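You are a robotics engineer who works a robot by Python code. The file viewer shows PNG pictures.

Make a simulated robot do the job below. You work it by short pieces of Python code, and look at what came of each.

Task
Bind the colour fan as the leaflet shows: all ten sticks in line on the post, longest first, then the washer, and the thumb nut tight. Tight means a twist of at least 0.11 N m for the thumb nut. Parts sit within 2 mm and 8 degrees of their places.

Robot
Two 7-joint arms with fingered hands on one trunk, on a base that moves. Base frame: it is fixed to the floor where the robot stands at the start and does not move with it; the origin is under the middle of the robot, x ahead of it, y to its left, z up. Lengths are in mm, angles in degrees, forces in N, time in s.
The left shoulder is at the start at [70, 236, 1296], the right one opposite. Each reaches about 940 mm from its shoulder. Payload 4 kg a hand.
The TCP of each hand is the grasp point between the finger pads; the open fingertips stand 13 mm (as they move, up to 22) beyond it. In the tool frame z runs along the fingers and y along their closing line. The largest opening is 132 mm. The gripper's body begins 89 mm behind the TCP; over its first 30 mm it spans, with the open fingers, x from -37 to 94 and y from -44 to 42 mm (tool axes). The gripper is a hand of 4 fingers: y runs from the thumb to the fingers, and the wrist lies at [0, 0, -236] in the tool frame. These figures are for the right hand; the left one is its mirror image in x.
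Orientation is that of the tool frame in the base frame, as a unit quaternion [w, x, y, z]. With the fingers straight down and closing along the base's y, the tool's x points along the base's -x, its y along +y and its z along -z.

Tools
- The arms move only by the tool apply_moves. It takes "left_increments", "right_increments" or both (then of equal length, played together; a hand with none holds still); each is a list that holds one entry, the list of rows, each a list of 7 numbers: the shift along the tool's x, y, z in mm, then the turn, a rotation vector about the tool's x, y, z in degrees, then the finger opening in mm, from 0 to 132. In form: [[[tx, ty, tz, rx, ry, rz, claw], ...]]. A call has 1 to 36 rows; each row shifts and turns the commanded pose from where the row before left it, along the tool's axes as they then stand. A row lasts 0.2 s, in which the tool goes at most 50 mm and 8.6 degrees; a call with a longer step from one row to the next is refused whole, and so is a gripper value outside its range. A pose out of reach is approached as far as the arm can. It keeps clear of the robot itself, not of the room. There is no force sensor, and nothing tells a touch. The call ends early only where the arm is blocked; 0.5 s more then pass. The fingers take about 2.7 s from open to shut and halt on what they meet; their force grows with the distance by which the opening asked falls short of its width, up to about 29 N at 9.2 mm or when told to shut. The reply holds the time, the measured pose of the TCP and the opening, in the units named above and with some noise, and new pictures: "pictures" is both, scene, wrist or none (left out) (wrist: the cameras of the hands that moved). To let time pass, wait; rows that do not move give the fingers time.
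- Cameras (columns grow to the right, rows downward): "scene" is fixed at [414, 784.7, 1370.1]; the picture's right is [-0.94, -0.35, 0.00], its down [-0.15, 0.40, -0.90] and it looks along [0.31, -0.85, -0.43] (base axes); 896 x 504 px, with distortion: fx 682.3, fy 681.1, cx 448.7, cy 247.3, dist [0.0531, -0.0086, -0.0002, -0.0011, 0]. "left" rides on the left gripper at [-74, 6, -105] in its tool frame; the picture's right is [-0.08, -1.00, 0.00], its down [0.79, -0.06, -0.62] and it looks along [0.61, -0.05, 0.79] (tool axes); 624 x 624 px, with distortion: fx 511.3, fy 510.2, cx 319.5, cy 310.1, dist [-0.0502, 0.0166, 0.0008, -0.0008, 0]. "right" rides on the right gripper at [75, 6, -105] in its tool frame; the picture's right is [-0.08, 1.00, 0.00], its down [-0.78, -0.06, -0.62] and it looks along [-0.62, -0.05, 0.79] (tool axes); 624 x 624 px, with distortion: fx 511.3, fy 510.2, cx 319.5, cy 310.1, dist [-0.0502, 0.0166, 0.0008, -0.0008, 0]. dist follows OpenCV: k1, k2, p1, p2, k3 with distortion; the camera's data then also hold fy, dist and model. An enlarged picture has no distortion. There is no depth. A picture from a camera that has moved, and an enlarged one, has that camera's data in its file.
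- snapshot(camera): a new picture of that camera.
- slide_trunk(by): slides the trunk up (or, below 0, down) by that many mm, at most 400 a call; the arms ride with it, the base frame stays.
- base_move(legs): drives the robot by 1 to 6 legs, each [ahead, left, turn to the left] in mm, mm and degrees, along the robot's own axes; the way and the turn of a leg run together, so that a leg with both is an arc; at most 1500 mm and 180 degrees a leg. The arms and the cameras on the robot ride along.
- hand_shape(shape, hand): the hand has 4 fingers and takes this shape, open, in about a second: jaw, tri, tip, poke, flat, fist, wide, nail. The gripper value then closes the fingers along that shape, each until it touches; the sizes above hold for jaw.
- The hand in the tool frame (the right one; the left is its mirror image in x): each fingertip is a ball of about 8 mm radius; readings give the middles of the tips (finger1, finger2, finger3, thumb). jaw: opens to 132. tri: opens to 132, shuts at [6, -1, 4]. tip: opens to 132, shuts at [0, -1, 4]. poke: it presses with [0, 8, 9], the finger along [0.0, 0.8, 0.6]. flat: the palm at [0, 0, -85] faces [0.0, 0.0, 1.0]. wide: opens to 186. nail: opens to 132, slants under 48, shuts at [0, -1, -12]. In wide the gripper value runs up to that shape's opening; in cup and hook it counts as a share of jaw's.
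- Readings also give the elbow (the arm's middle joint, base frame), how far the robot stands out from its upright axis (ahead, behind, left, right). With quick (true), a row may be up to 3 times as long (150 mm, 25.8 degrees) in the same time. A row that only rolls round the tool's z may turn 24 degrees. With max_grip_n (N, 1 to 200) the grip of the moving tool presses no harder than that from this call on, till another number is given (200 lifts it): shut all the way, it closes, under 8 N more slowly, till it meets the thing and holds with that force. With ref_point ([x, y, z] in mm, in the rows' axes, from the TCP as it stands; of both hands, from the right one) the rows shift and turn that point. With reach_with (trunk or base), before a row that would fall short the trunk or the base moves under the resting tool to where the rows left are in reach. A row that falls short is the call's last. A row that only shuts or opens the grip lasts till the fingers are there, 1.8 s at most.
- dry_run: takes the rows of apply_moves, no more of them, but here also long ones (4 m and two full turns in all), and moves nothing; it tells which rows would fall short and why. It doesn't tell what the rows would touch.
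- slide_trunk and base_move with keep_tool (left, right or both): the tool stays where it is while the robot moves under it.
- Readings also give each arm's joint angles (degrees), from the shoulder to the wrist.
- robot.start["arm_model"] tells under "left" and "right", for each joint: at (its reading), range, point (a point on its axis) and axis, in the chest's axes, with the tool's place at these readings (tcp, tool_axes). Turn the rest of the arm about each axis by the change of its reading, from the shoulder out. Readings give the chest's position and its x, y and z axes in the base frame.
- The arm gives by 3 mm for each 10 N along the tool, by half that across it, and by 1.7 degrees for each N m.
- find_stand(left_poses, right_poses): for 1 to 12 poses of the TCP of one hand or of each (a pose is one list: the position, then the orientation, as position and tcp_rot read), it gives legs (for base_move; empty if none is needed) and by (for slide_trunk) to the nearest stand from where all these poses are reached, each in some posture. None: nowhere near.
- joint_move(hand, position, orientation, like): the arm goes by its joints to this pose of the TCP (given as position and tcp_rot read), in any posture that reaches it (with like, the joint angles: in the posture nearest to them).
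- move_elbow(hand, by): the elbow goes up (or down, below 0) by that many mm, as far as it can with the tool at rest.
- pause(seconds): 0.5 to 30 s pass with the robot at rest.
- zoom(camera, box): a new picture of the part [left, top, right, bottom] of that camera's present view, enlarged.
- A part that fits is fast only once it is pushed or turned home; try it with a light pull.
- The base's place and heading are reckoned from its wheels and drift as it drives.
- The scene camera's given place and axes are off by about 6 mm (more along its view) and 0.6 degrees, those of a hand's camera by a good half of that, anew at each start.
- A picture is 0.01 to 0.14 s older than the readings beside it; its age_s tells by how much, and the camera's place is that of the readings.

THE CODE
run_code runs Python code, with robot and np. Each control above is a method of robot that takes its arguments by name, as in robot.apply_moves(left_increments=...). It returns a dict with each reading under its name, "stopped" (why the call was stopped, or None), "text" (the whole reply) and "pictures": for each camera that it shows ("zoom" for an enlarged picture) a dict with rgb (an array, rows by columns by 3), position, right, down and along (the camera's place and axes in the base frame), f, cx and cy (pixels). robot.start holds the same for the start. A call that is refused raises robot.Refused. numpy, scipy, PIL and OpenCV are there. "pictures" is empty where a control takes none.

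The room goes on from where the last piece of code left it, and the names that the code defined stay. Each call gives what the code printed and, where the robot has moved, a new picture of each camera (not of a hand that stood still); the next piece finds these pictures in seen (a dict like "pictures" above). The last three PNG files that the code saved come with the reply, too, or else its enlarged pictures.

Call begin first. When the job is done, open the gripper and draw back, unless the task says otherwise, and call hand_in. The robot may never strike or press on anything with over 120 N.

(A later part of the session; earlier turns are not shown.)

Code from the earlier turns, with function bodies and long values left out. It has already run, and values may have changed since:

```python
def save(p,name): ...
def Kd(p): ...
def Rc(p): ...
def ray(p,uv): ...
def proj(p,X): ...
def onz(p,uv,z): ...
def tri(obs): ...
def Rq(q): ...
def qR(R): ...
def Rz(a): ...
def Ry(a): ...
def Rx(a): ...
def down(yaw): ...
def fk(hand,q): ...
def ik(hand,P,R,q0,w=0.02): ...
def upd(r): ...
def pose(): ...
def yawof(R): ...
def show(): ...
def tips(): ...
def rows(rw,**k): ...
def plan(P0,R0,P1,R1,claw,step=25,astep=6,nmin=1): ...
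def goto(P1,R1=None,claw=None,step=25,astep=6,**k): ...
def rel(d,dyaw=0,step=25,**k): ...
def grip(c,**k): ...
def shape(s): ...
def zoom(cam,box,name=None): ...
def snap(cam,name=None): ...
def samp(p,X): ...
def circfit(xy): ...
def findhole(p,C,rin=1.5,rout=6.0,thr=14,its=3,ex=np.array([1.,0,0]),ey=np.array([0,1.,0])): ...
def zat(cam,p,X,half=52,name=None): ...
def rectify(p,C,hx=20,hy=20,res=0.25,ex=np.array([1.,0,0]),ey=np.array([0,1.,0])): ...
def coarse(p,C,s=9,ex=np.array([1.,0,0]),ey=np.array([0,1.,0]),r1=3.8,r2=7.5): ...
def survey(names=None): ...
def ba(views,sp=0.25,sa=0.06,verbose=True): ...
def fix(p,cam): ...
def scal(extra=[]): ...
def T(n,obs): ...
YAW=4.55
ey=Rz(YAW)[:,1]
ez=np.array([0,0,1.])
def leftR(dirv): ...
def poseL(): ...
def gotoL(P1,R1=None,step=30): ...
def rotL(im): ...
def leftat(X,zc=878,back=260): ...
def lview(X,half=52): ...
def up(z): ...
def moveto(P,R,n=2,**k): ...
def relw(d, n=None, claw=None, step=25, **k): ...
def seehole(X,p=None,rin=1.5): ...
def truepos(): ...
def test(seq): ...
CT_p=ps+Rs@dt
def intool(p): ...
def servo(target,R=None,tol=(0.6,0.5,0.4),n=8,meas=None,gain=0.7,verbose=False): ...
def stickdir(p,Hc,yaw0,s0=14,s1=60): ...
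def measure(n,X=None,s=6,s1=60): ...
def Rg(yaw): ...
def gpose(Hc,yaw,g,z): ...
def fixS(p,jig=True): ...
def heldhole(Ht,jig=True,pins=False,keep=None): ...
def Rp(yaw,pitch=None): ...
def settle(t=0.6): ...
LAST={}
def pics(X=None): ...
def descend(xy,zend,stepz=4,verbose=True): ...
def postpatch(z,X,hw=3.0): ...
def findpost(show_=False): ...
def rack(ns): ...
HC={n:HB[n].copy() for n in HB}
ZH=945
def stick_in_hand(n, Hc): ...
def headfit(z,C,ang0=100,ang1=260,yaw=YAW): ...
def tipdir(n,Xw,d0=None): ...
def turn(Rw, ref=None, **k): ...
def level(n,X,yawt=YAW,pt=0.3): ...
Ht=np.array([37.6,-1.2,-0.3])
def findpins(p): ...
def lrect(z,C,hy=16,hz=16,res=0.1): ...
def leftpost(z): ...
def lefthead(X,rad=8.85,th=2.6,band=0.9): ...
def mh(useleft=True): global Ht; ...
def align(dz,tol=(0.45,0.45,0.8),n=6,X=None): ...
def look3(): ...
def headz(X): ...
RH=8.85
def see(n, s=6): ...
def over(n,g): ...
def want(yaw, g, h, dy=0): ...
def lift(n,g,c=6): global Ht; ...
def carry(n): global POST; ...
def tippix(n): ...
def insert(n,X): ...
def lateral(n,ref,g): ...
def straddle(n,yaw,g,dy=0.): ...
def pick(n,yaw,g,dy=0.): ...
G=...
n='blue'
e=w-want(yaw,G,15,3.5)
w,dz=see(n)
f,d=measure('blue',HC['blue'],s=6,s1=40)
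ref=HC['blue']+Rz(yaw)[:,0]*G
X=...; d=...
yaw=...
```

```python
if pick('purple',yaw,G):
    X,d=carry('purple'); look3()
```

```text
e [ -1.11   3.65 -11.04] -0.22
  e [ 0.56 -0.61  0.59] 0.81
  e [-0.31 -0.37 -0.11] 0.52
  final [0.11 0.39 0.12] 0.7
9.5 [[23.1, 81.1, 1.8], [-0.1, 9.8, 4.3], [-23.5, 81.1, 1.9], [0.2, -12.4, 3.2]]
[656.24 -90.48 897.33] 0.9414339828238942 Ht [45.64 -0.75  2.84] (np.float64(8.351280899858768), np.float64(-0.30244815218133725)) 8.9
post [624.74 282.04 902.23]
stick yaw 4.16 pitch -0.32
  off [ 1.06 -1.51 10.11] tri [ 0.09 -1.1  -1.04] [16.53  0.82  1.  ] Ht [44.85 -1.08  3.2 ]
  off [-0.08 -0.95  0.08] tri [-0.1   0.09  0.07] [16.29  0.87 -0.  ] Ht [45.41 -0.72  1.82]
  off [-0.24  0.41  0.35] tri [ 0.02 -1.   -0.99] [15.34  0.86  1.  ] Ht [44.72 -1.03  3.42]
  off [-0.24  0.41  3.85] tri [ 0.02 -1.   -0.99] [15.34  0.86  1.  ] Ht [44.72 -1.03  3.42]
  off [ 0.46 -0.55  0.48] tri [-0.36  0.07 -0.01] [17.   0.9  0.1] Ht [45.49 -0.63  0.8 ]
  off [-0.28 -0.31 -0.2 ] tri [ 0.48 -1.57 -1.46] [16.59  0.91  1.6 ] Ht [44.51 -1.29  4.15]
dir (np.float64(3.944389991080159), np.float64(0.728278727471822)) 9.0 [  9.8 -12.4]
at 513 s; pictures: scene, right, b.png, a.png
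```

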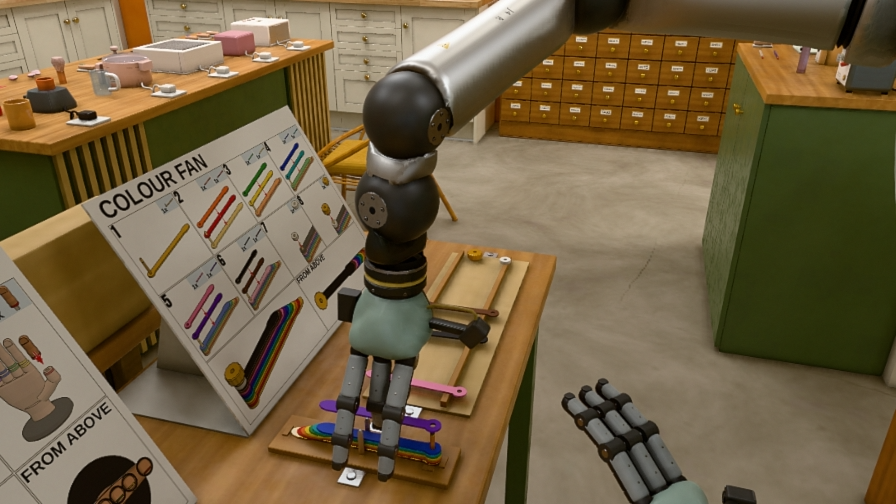

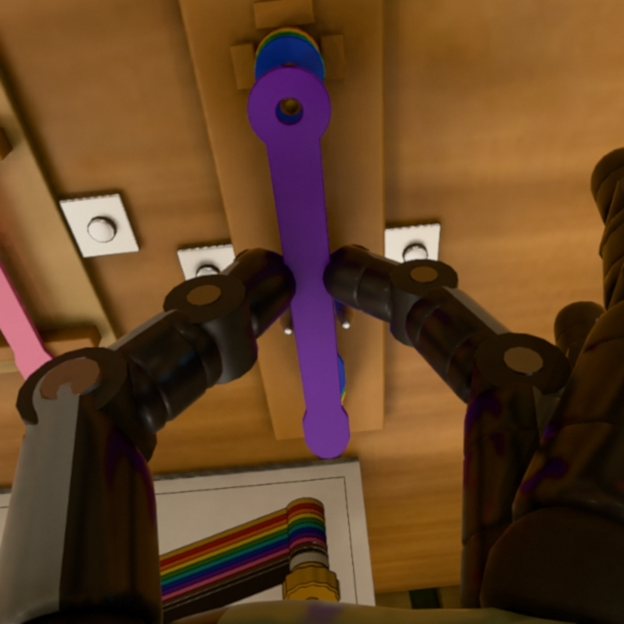

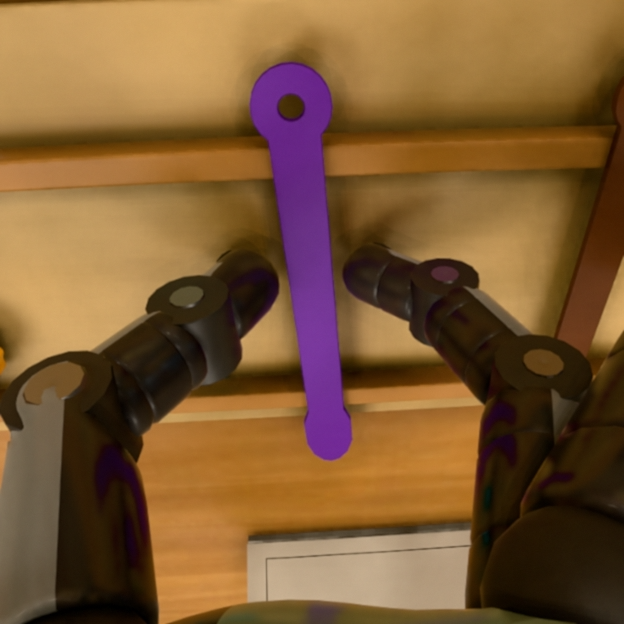

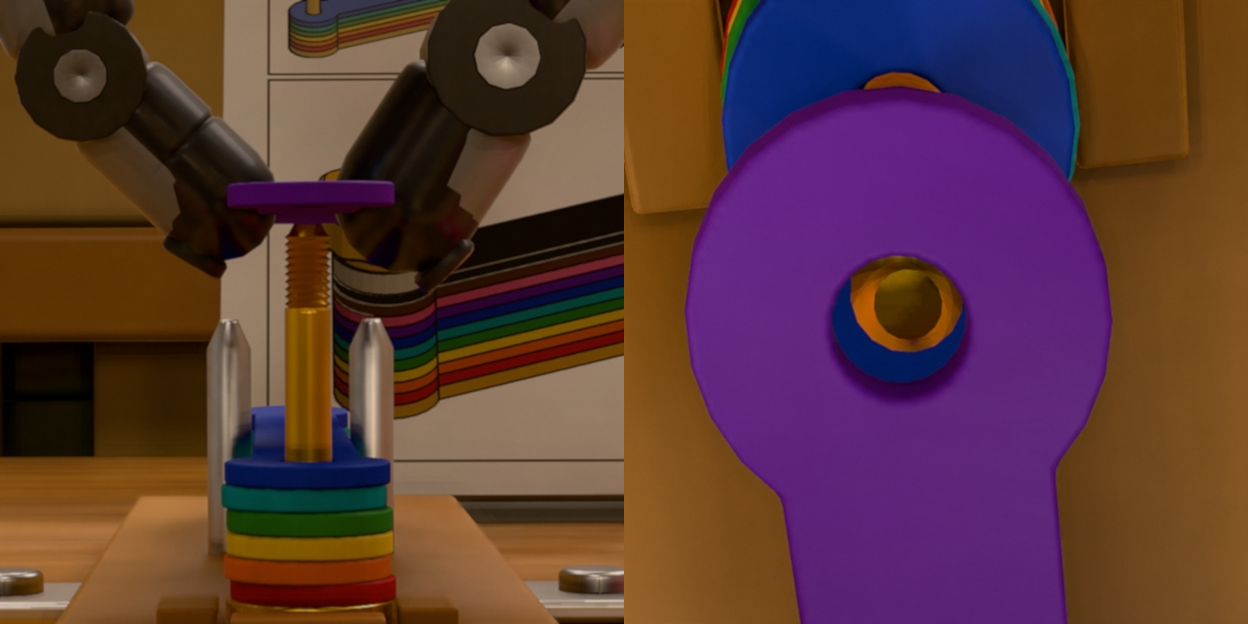

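```python
if insert('purple',X):
    rack(['black','pink','brown']); shape('jaw'); grip(30)
    Pg=gpose(HC['pink'],YAW,54.5,ZH); goto(Pg,Rg(YAW),claw=30); goto(Pg*[1,1,0]+[0,0,897],Rg(YAW),step=15); settle()
    f,d=measure('pink',HC['pink'],s=6,s1=34); print(f[0],d); HC['pink']=f[0]; print(tips())
```

```text
tip moved px [ 0.2 -0. ] 9.0
  tip moved px [ 0.51 -0.55] 9.0
  tip moved px [ 1.07 -0.69] 9.0
black 5.4 [  1.59 -12.74   0.  ]
pink 42.3 [ 0.08 -3.05  0.  ]
brown 14.4 [  1.15 -10.86   0.  ]
[633.52 171.92 867.41] (np.float64(2.304552624057974), np.float64(-0.07605263157874921), np.float64(11.650000000000166), 20)
[[ 23.2  22.6   5.3]
 [ -0.2  23.4   4.6]
 [-23.1  22.5   5.7]
 [ -0.7 -24.6   3. ]]
at 533 s; pictures: scene, right, a.png, b.png
```

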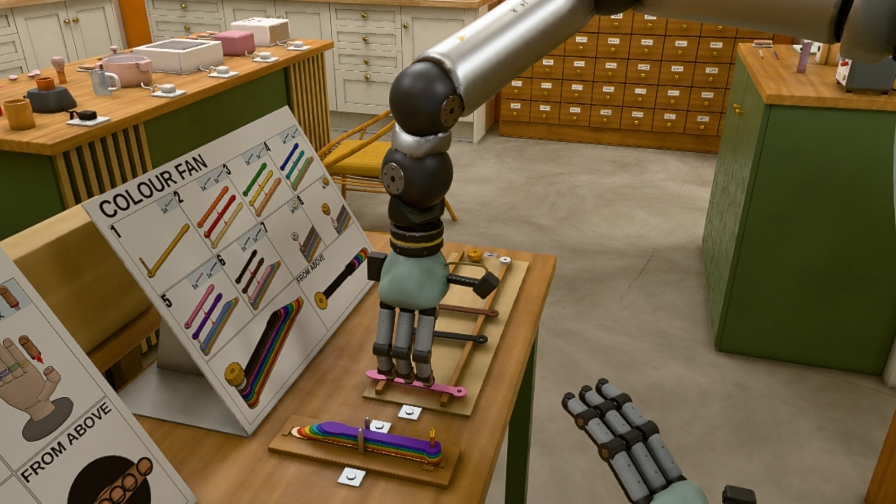

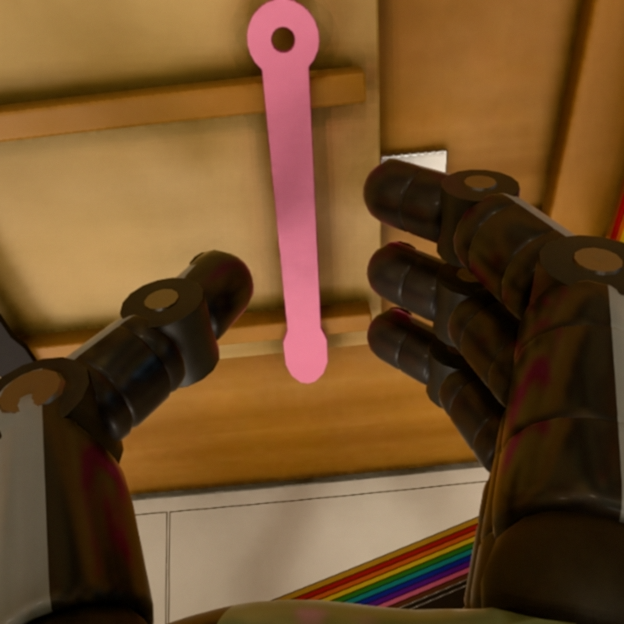

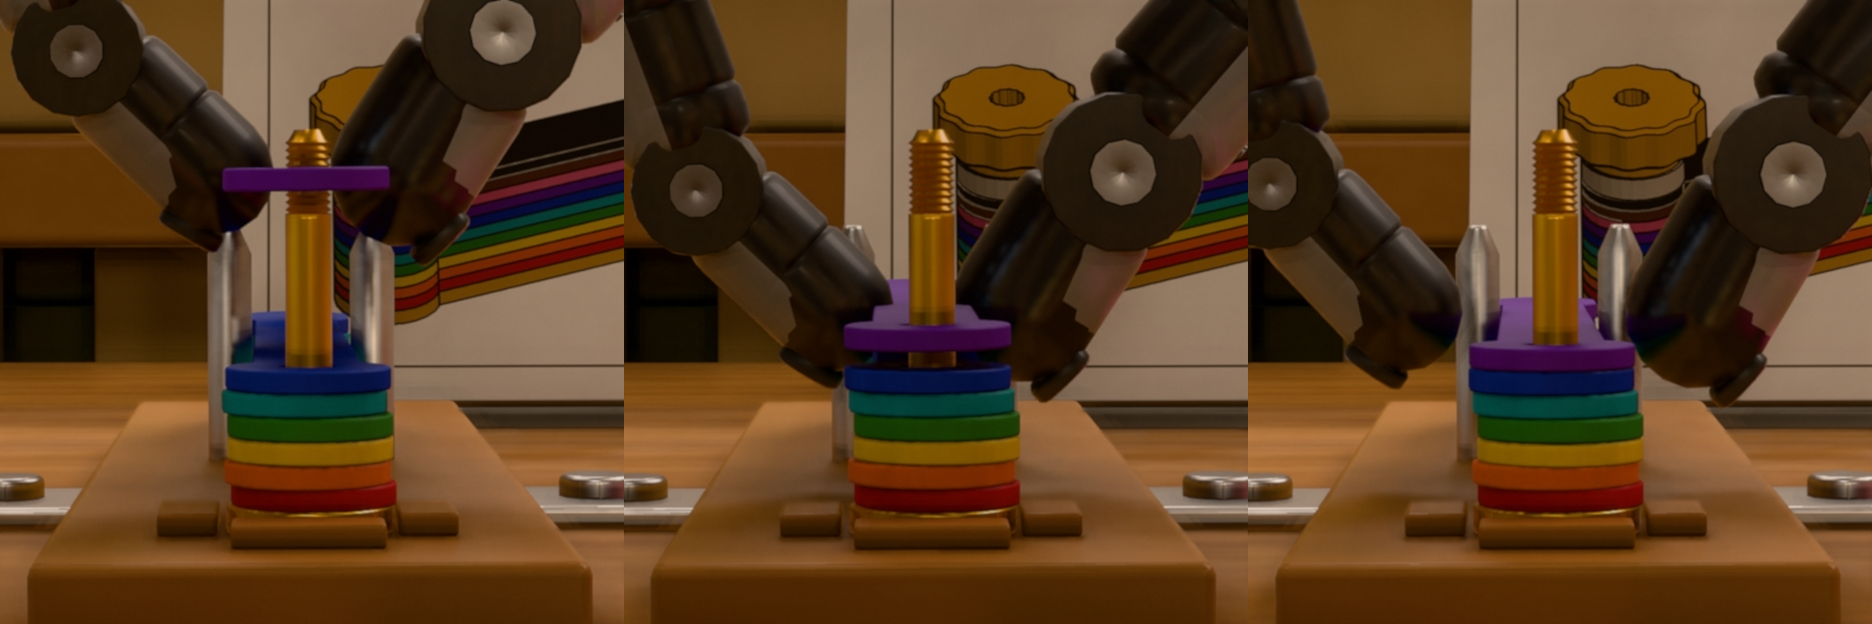

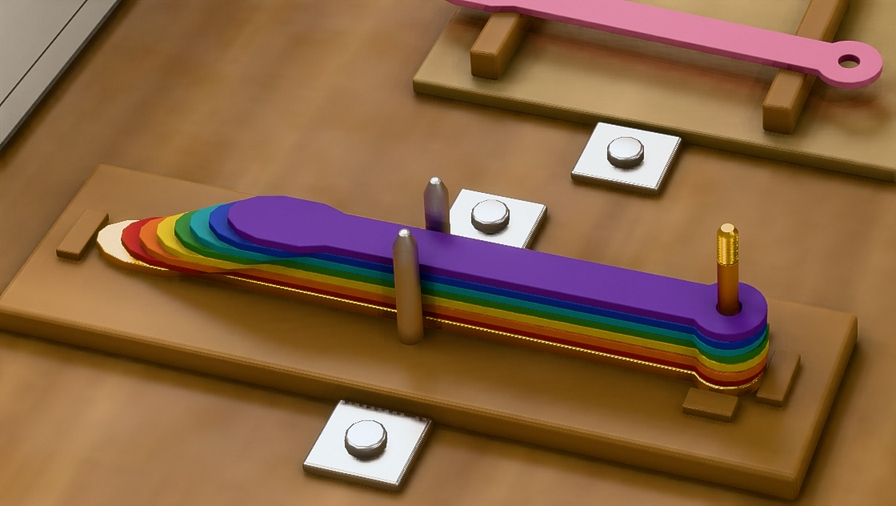

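```python
p=fix(snap('right'),'right'); P,R=pose(); Pn=0.5*(p['position']-R@CT_p)+0.5*P
Pt=gpose(HC['pink'],YAW,54.5,873.3)-ey*2; print(Pn,Pt)
relw((Pt-Pn)*[1,1,0]+[0,0,-8],step=5); relw([0,0,Pt[2]-Pn[2]+8],step=4); settle(); show()
relw(-ey*46,step=3); settle(); save(snap('right'),'a.png')
relw(ey*6,step=3); relw([0,0,25],step=8); relw([0,0,60],step=20)
shape('tip'); grip(26)
HC['pink']=HC['pink']-ey*38
yaw=over('pink',G)
```

```text
[687.85 176.93 896.31] [688.   174.35 873.3 ]
t 535.7 P [687.6 175.6 874.6] yaw 4.46 z [-0.    0.06 -1.  ] w 31.0 q [94.8, 19.1, -118.0, 86.2, -60.6, 7.5, 63.4]
pink [636.32 133.14 867.41] 2.96 [ 4.56 -0.12 11.6  39.  ]
at 551 s; pictures: scene, right, a.png
```

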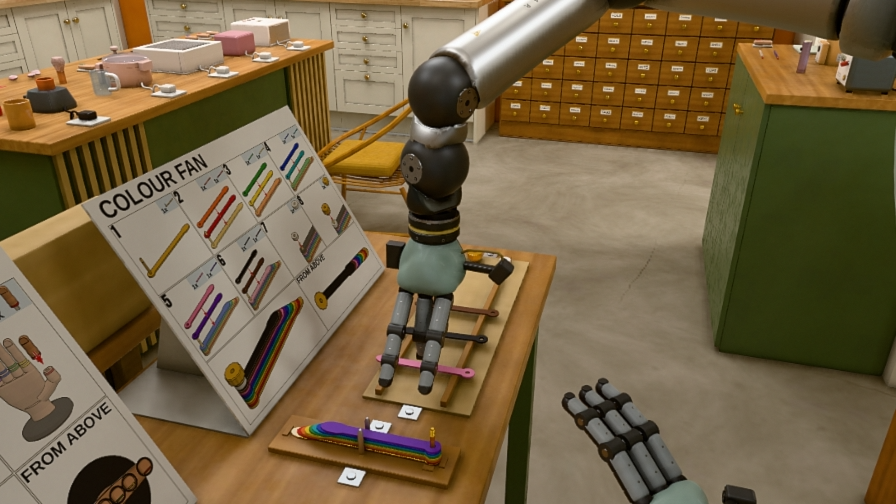

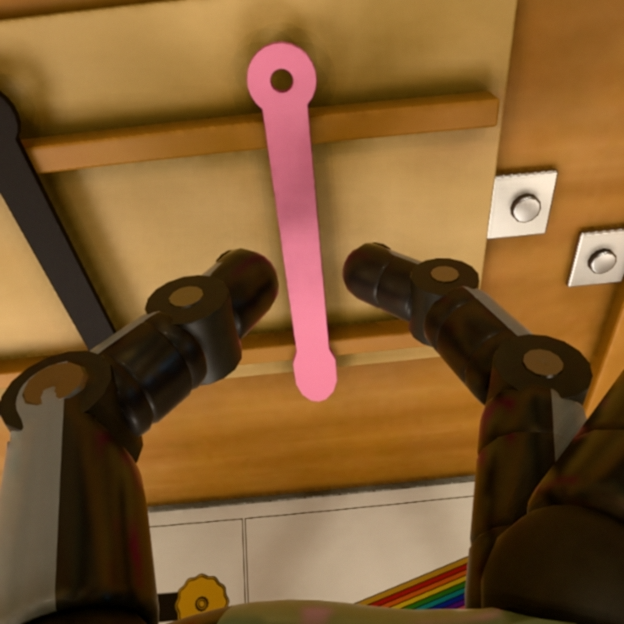

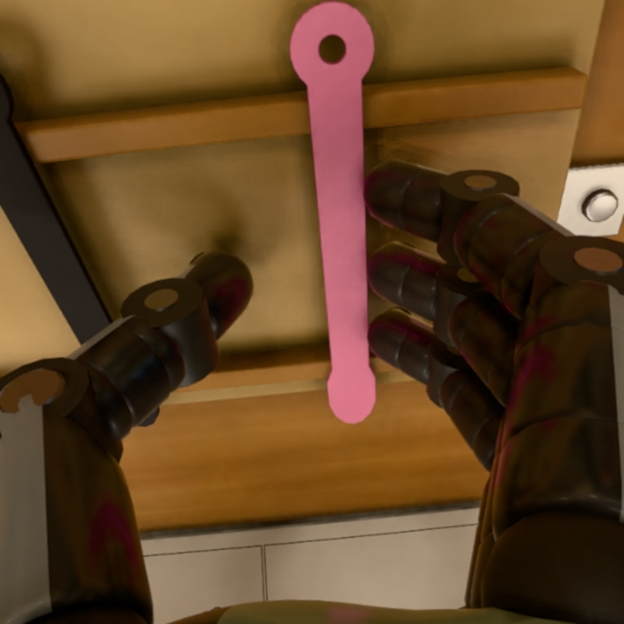

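```python
if pick('pink',yaw,G):
    X,d=carry('pink'); look3()
```

```text
e [  0.28  -1.89 -10.62] -0.71
  e [-0.12 -0.12  0.76] -1.6
  e [0.89 0.29 0.58] -1.15
  final [ 1.52 -0.26 -0.72] -1.02
11.3 [[23.0, 80.9, 2.4], [0.0, 10.0, 4.9], [-22.9, 81.5, 2.8], [-0.2, -13.7, 2.5]]
[636.66 132.16 897.21] 0.27022124127348074 Ht [44.31 -0.72  1.64] (np.float64(4.560099256012051), np.float64(-0.4856270681219743)) 11.2
post [624.79 282.18 902.23]
stick yaw 3.82 pitch -0.06
  off [ 0.68 -0.09 10.51] tri [-0.06 -0.61 -0.61] [29.02  0.74  0.5 ] Ht [44.28  0.2   1.88]
  off [-0.33  0.78 -0.97] tri [-0.41 -0.33 -0.43] [33.8   0.81  0.5 ] Ht [43.94  0.27  2.3 ]
  off [-0.33  0.78  2.53] tri [-0.41 -0.33 -0.43] [33.8   0.81  0.5 ] Ht [43.94  0.27  2.3 ]
  off [ 0.35 -0.03  0.37] tri [-0.28 -1.53 -1.6 ] [28.08  0.84  1.7 ] Ht [43.48  0.37  1.67]
dir (np.float64(4.000601831042493), np.float64(-0.3368605650080728)) 9.9 [ 10.6 -12.9]
at 570 s; pictures: scene, right, b.png, a.png
```

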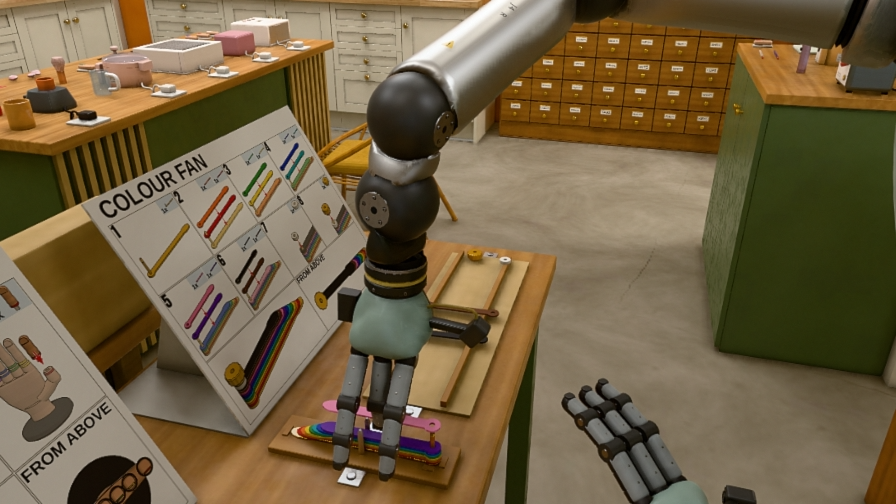

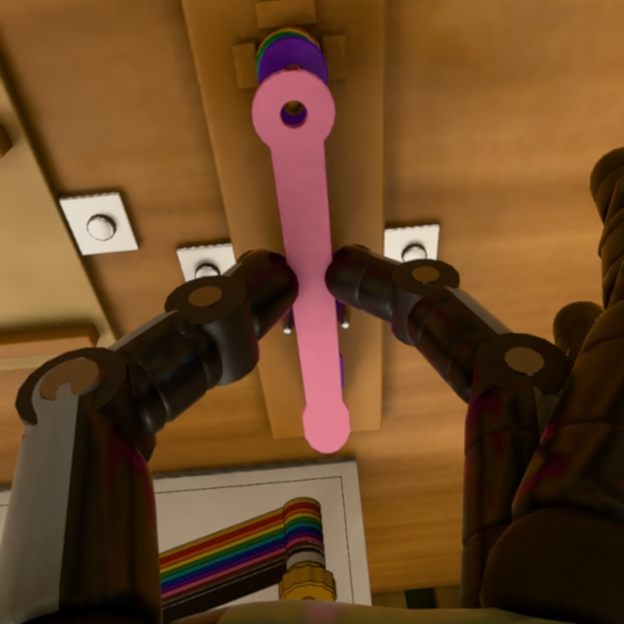

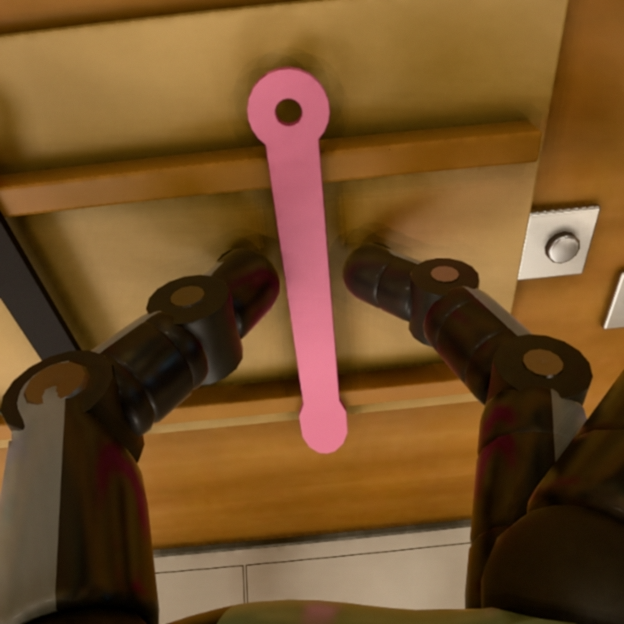

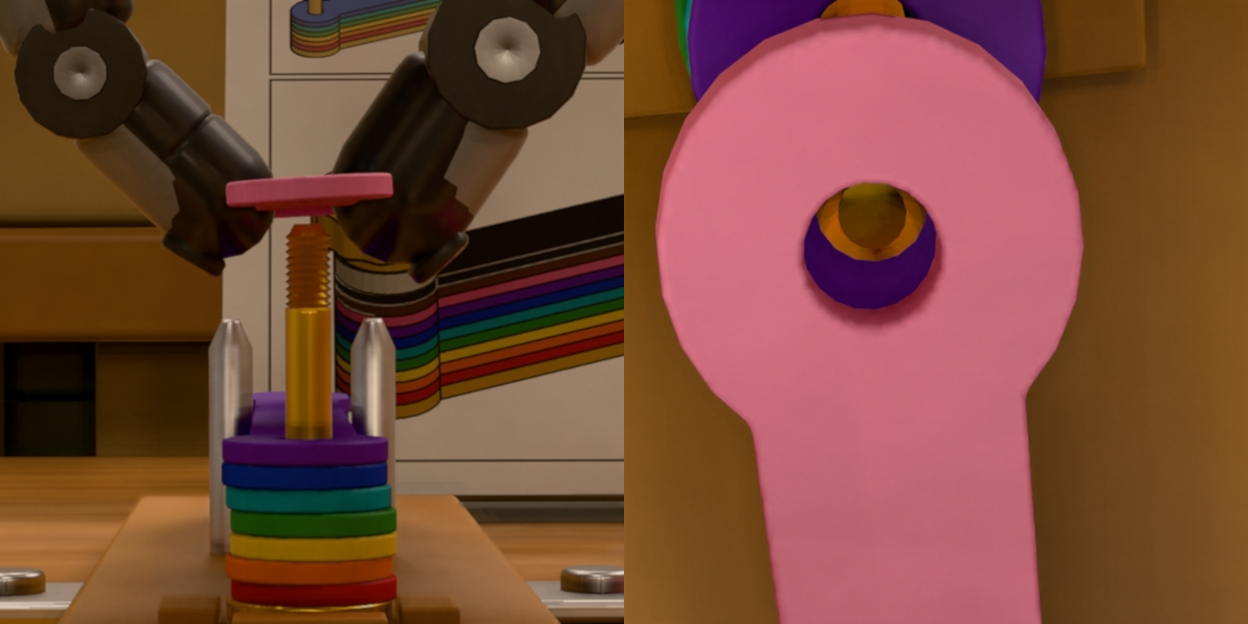

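```python
if insert('pink',X):
    rack(['black','brown']); yaw=over('brown',G)
```

```text
tip moved px [ 0.28 -0.29] 9.9
  tip moved px [-0.66 -3.69] 9.9
  tip moved px [-1.3   0.66] 7.5
black 5.6 [  1.59 -12.72   0.  ]
brown 14.6 [  1.16 -10.83   0.  ]
brown [649.92 -16.92 867.35] 3.01 [ 6.46 -0.11 11.9  41.  ]
at 587 s; pictures: scene, right, a.png, b.png
```

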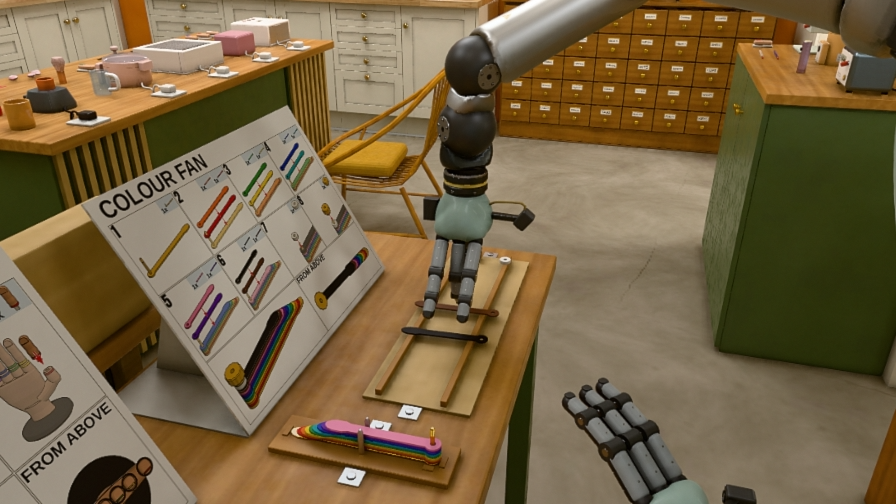

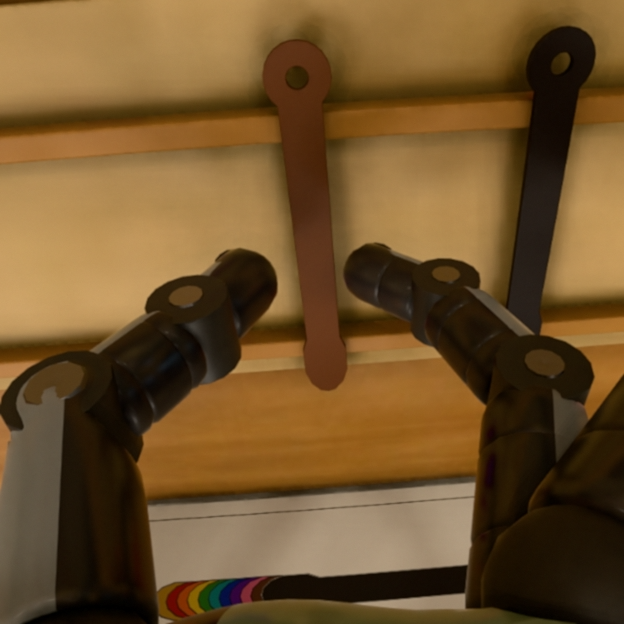

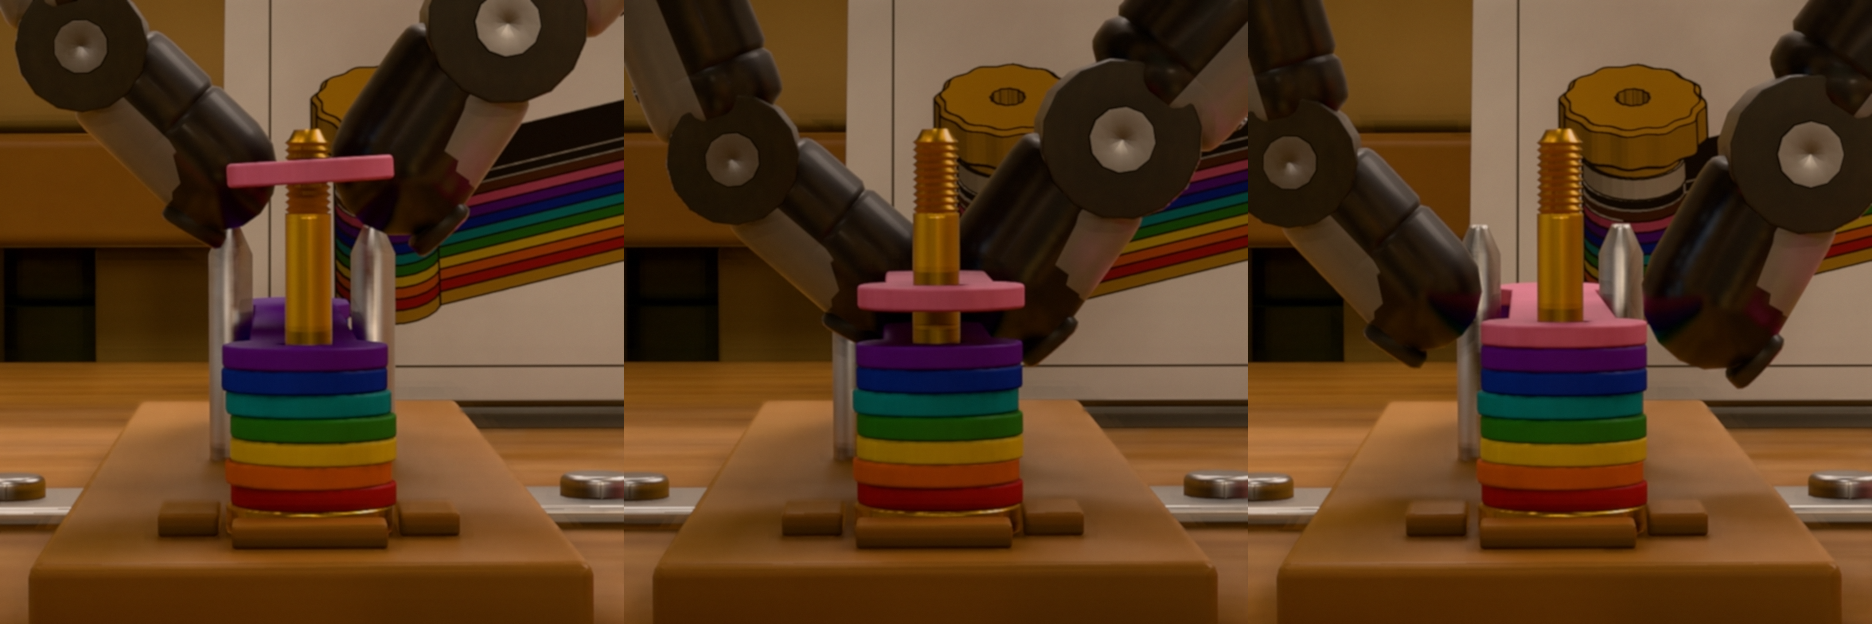

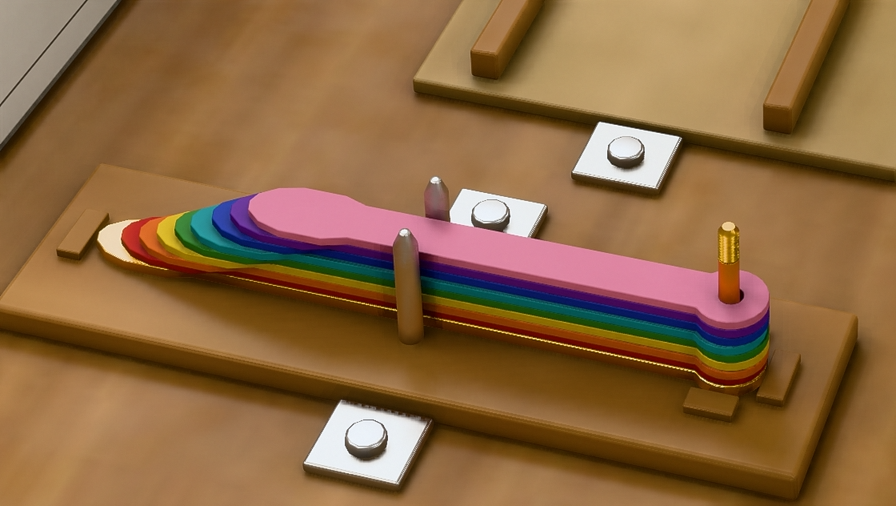

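```python
def see(n,s=6):
    p=fix(snap('right'),'right'); X=HC[n]; z=fix(zat('right',p,X,half=60),'right'); C,sc=coarse(z,X,s=s); f=findhole(z,C)
    c,r,e=headfit(z,f[0]); P,R=pose(); v=(f[0]-z['position']); dz=v[2]*(RH/r-1)
    dT=(z['position']-R@CT_p)[2]-P[2]
    k=1+0.45*dT/v[2]
    LAST['p']=p; LAST['z']=z; LAST['hole']=f[0]
    return v*k+R@CT_p,dz
if pick('brown',yaw,G):
    X,d=carry('brown'); look3()
```

```text
e [-0.03  2.02 -9.48] -0.21
  e [0.13 0.23 0.47] -1.02
  e [ 0.02 -0.54 -1.46] 0.11
  final [0.21 0.94 0.34] -0.2
10.0 [[23.0, 85.1, 0.5], [-0.4, 10.7, 4.1], [-22.5, 81.0, 2.1], [0.7, -12.9, 2.9]]
[648.86 -16.24 896.6 ] 0.2463130047860175 Ht [46.25 -0.54  2.2 ] (np.float64(6.666782559885941), np.float64(-0.6244466218202593)) 9.5
post [624.73 281.79 902.23]
stick yaw 4.42 pitch 0.42
  off [ 1.54  0.03 10.37] tri [ 0.2  -0.29 -0.24] [8.71 0.85 0.3 ] Ht [45.6  -0.31  1.83]
  off [ 0.21 -0.18 -1.51] tri [-0.08  0.7   0.67] [ 8.83  0.93 -0.7 ] Ht [45.88 -0.35  0.59]
  off [-0.34 -0.11  0.39] tri [ 0.18 -0.49 -0.44] [8.   0.91 0.4 ] Ht [45.15 -0.72  2.96]
  off [-0.34 -0.11  3.89] tri [ 0.18 -0.49 -0.44] [8.   0.91 0.4 ] Ht [45.15 -0.72  2.96]
  off [ 0.09 -0.45  0.55] tri [-0.05 -0.31 -0.31] [9.2  0.95 0.2 ] Ht [45.47 -0.08  1.43]
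dir (np.float64(4.35134567949874), np.float64(-0.041174363970983015)) 9.4 [ 10.8 -12.9]
at 607 s; pictures: scene, right, b.png, a.png
```

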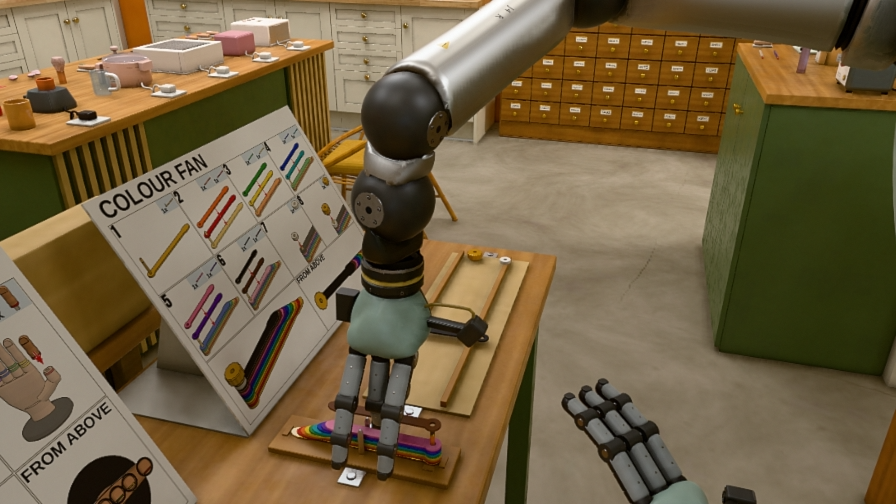

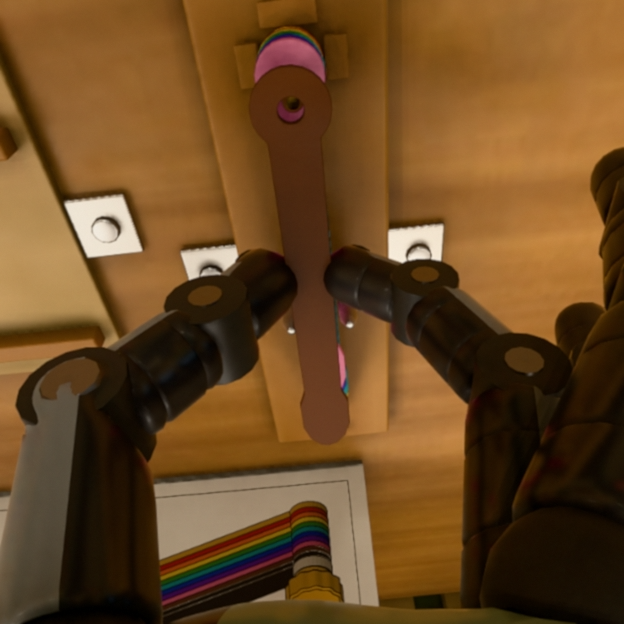

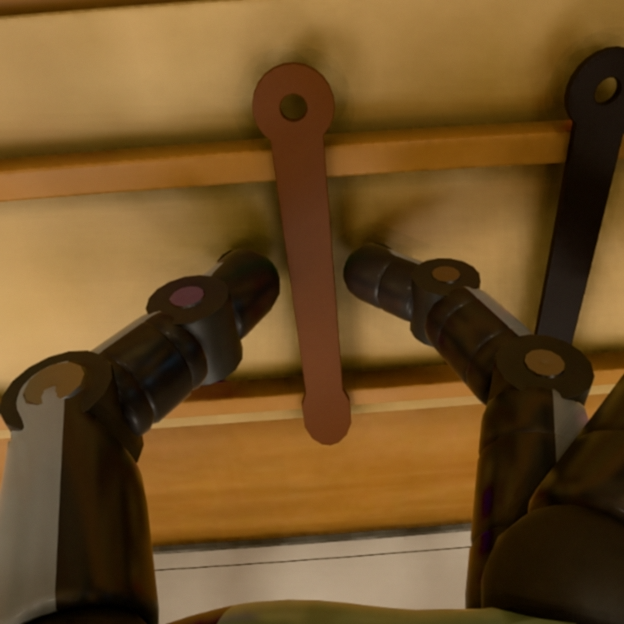

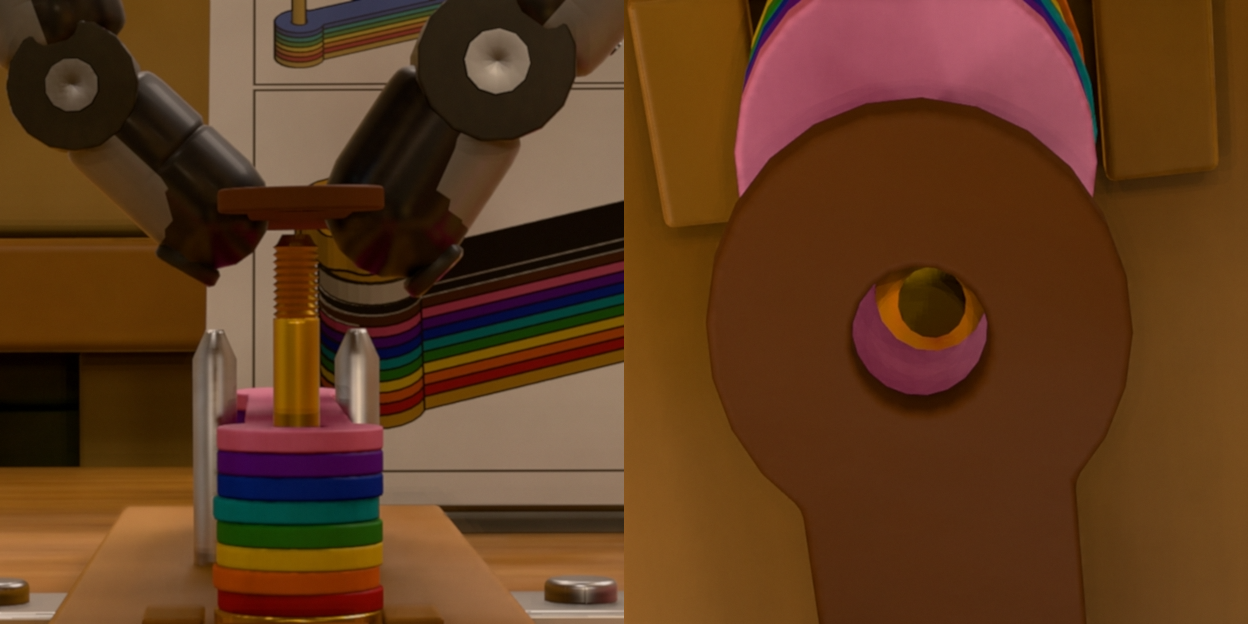

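```python
if insert('brown',X):
    rack(['black']); yaw=over('black',G)
```

```text
tip moved px [ 0.   -0.08] 9.4
  tip moved px [ 0.01 -0.29] 9.4
  tip moved px [ 0.03 -0.5 ] 9.4
black 6.2 [  1.5  -15.98   0.  ]
black [643.36  50.61 867.42] 3.06 [ 5.13 -0.03 11.55 38.  ]
at 623 s; pictures: scene, right, a.png, b.png
```

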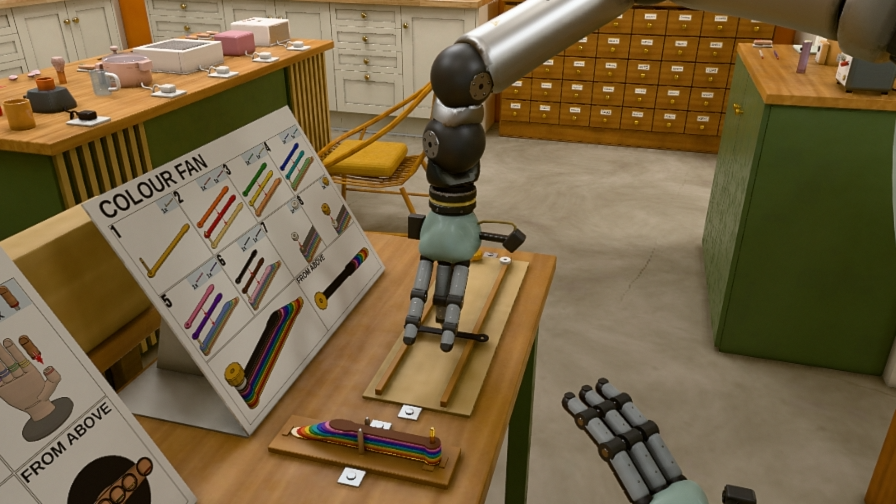

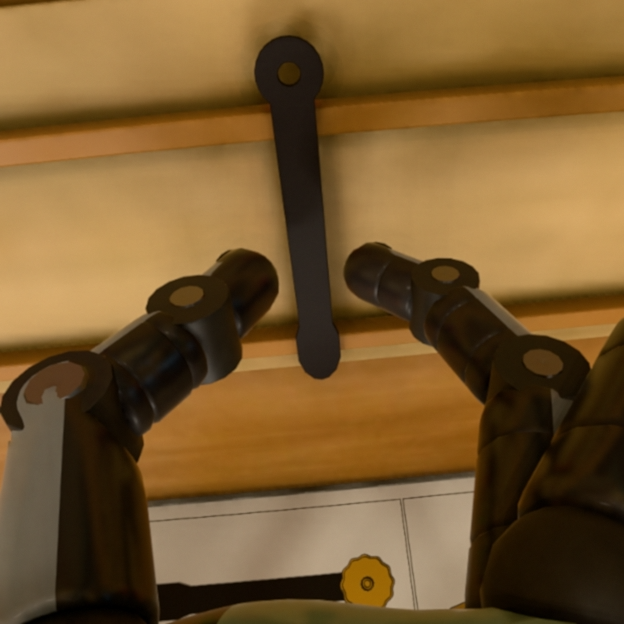

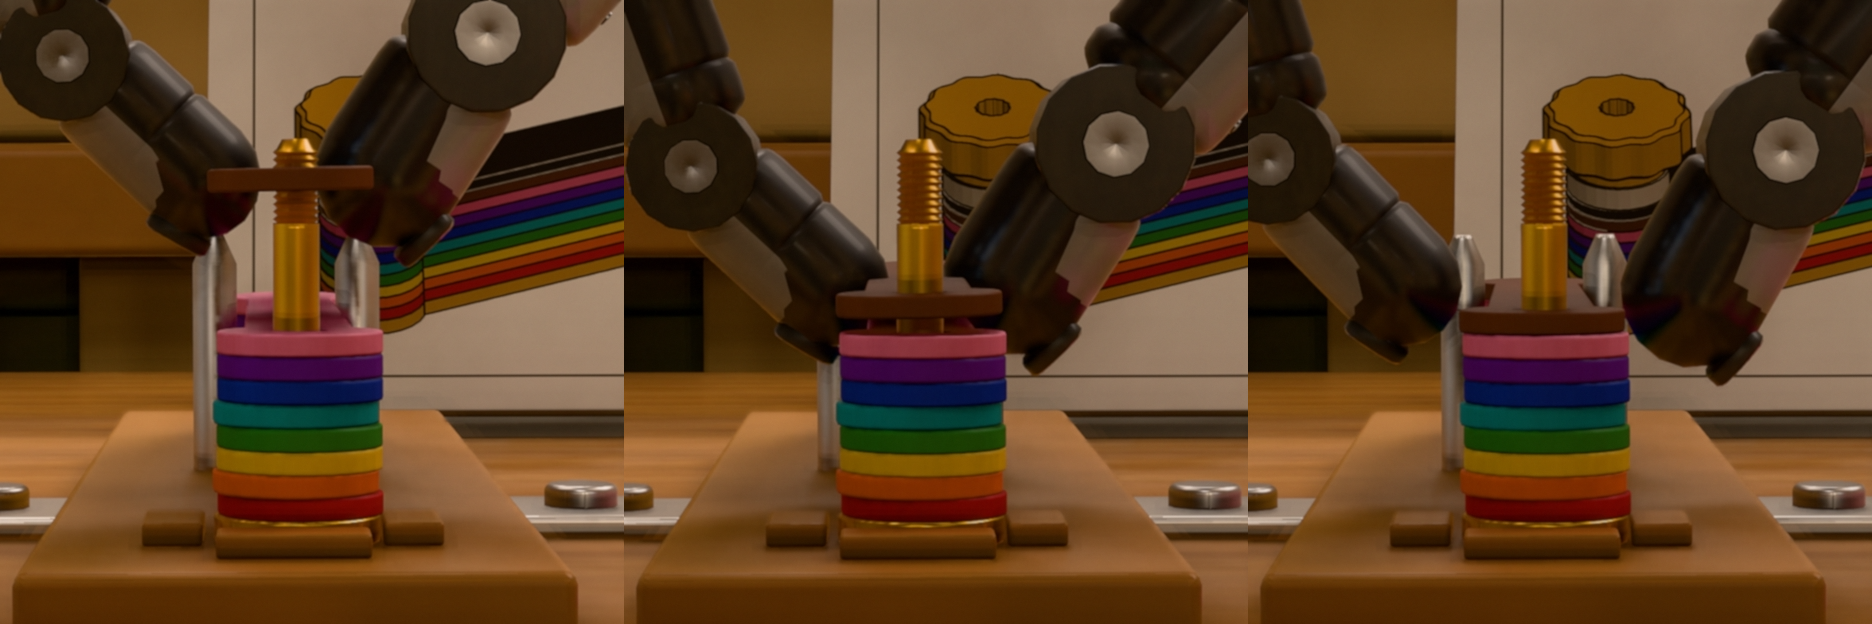

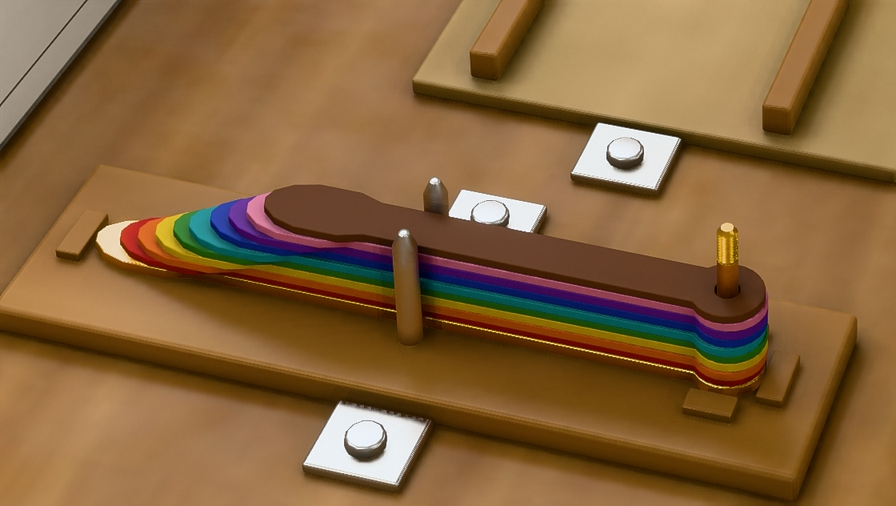

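```python
n='black'
if pick(n,yaw,G):
    POST=findpost()[0]; print('post',POST)
    P,R=pose(); relw([0,0,ZH-P[2]],step=12); R1=Rp(YAW-0.3,-1.0)
    goto(POST+[0,0,42]-R1@Ht,R1,step=25); goto(POST+[0,0,17]-R1@Ht,R1,step=8)
    X=mh(); print(X-POST,LAST['Xt']-POST,LAST['yl'],tipdir(n,X)); X=align(8,tol=(0.9,0.9,1.5),n=1,X=X); look3(); save(LAST['s'],'b.png')
```

```text
e [-0.74  0.22 -9.49] -0.64
  e [0.36 0.66 0.6 ] -0.07
  e [-0.16 -0.09 -0.99] 0.58
  final [-0.68 -0.04  1.03] -1.42
9.2 [[22.7, 81.9, 2.0], [0.5, 9.4, 4.8], [-22.2, 86.6, 0.3], [0.0, -14.1, 3.2]]
[644.09  49.19 895.93] 0.14674350103614678 Ht [46.35 -1.38  3.03] (np.float64(5.311980771376204), np.float64(-0.45383154332962694)) 8.2
post [624.92 281.85 902.23]
[ 0.86 -0.56 17.37] [ 0.61  0.42 18.27] (np.float64(-0.6256046569261119), np.float32(2.9948223), 0.8315839767456055, np.float64(1.799999999999999)) (np.float64(4.859830564136805), np.float64(0.2755604454827966))
  off [ 0.86 -0.56  9.37] tri [-0.25  0.98  0.89] [2.99 0.83 1.8 ] Ht [46.43 -1.52  2.38]
  off [0.8  0.58 0.2 ] tri [-0.98  1.73  1.52] [2.97 0.86 2.  ] Ht [45.81 -0.45  2.09]
at 641 s; pictures: scene, right, a.png, b.png
```

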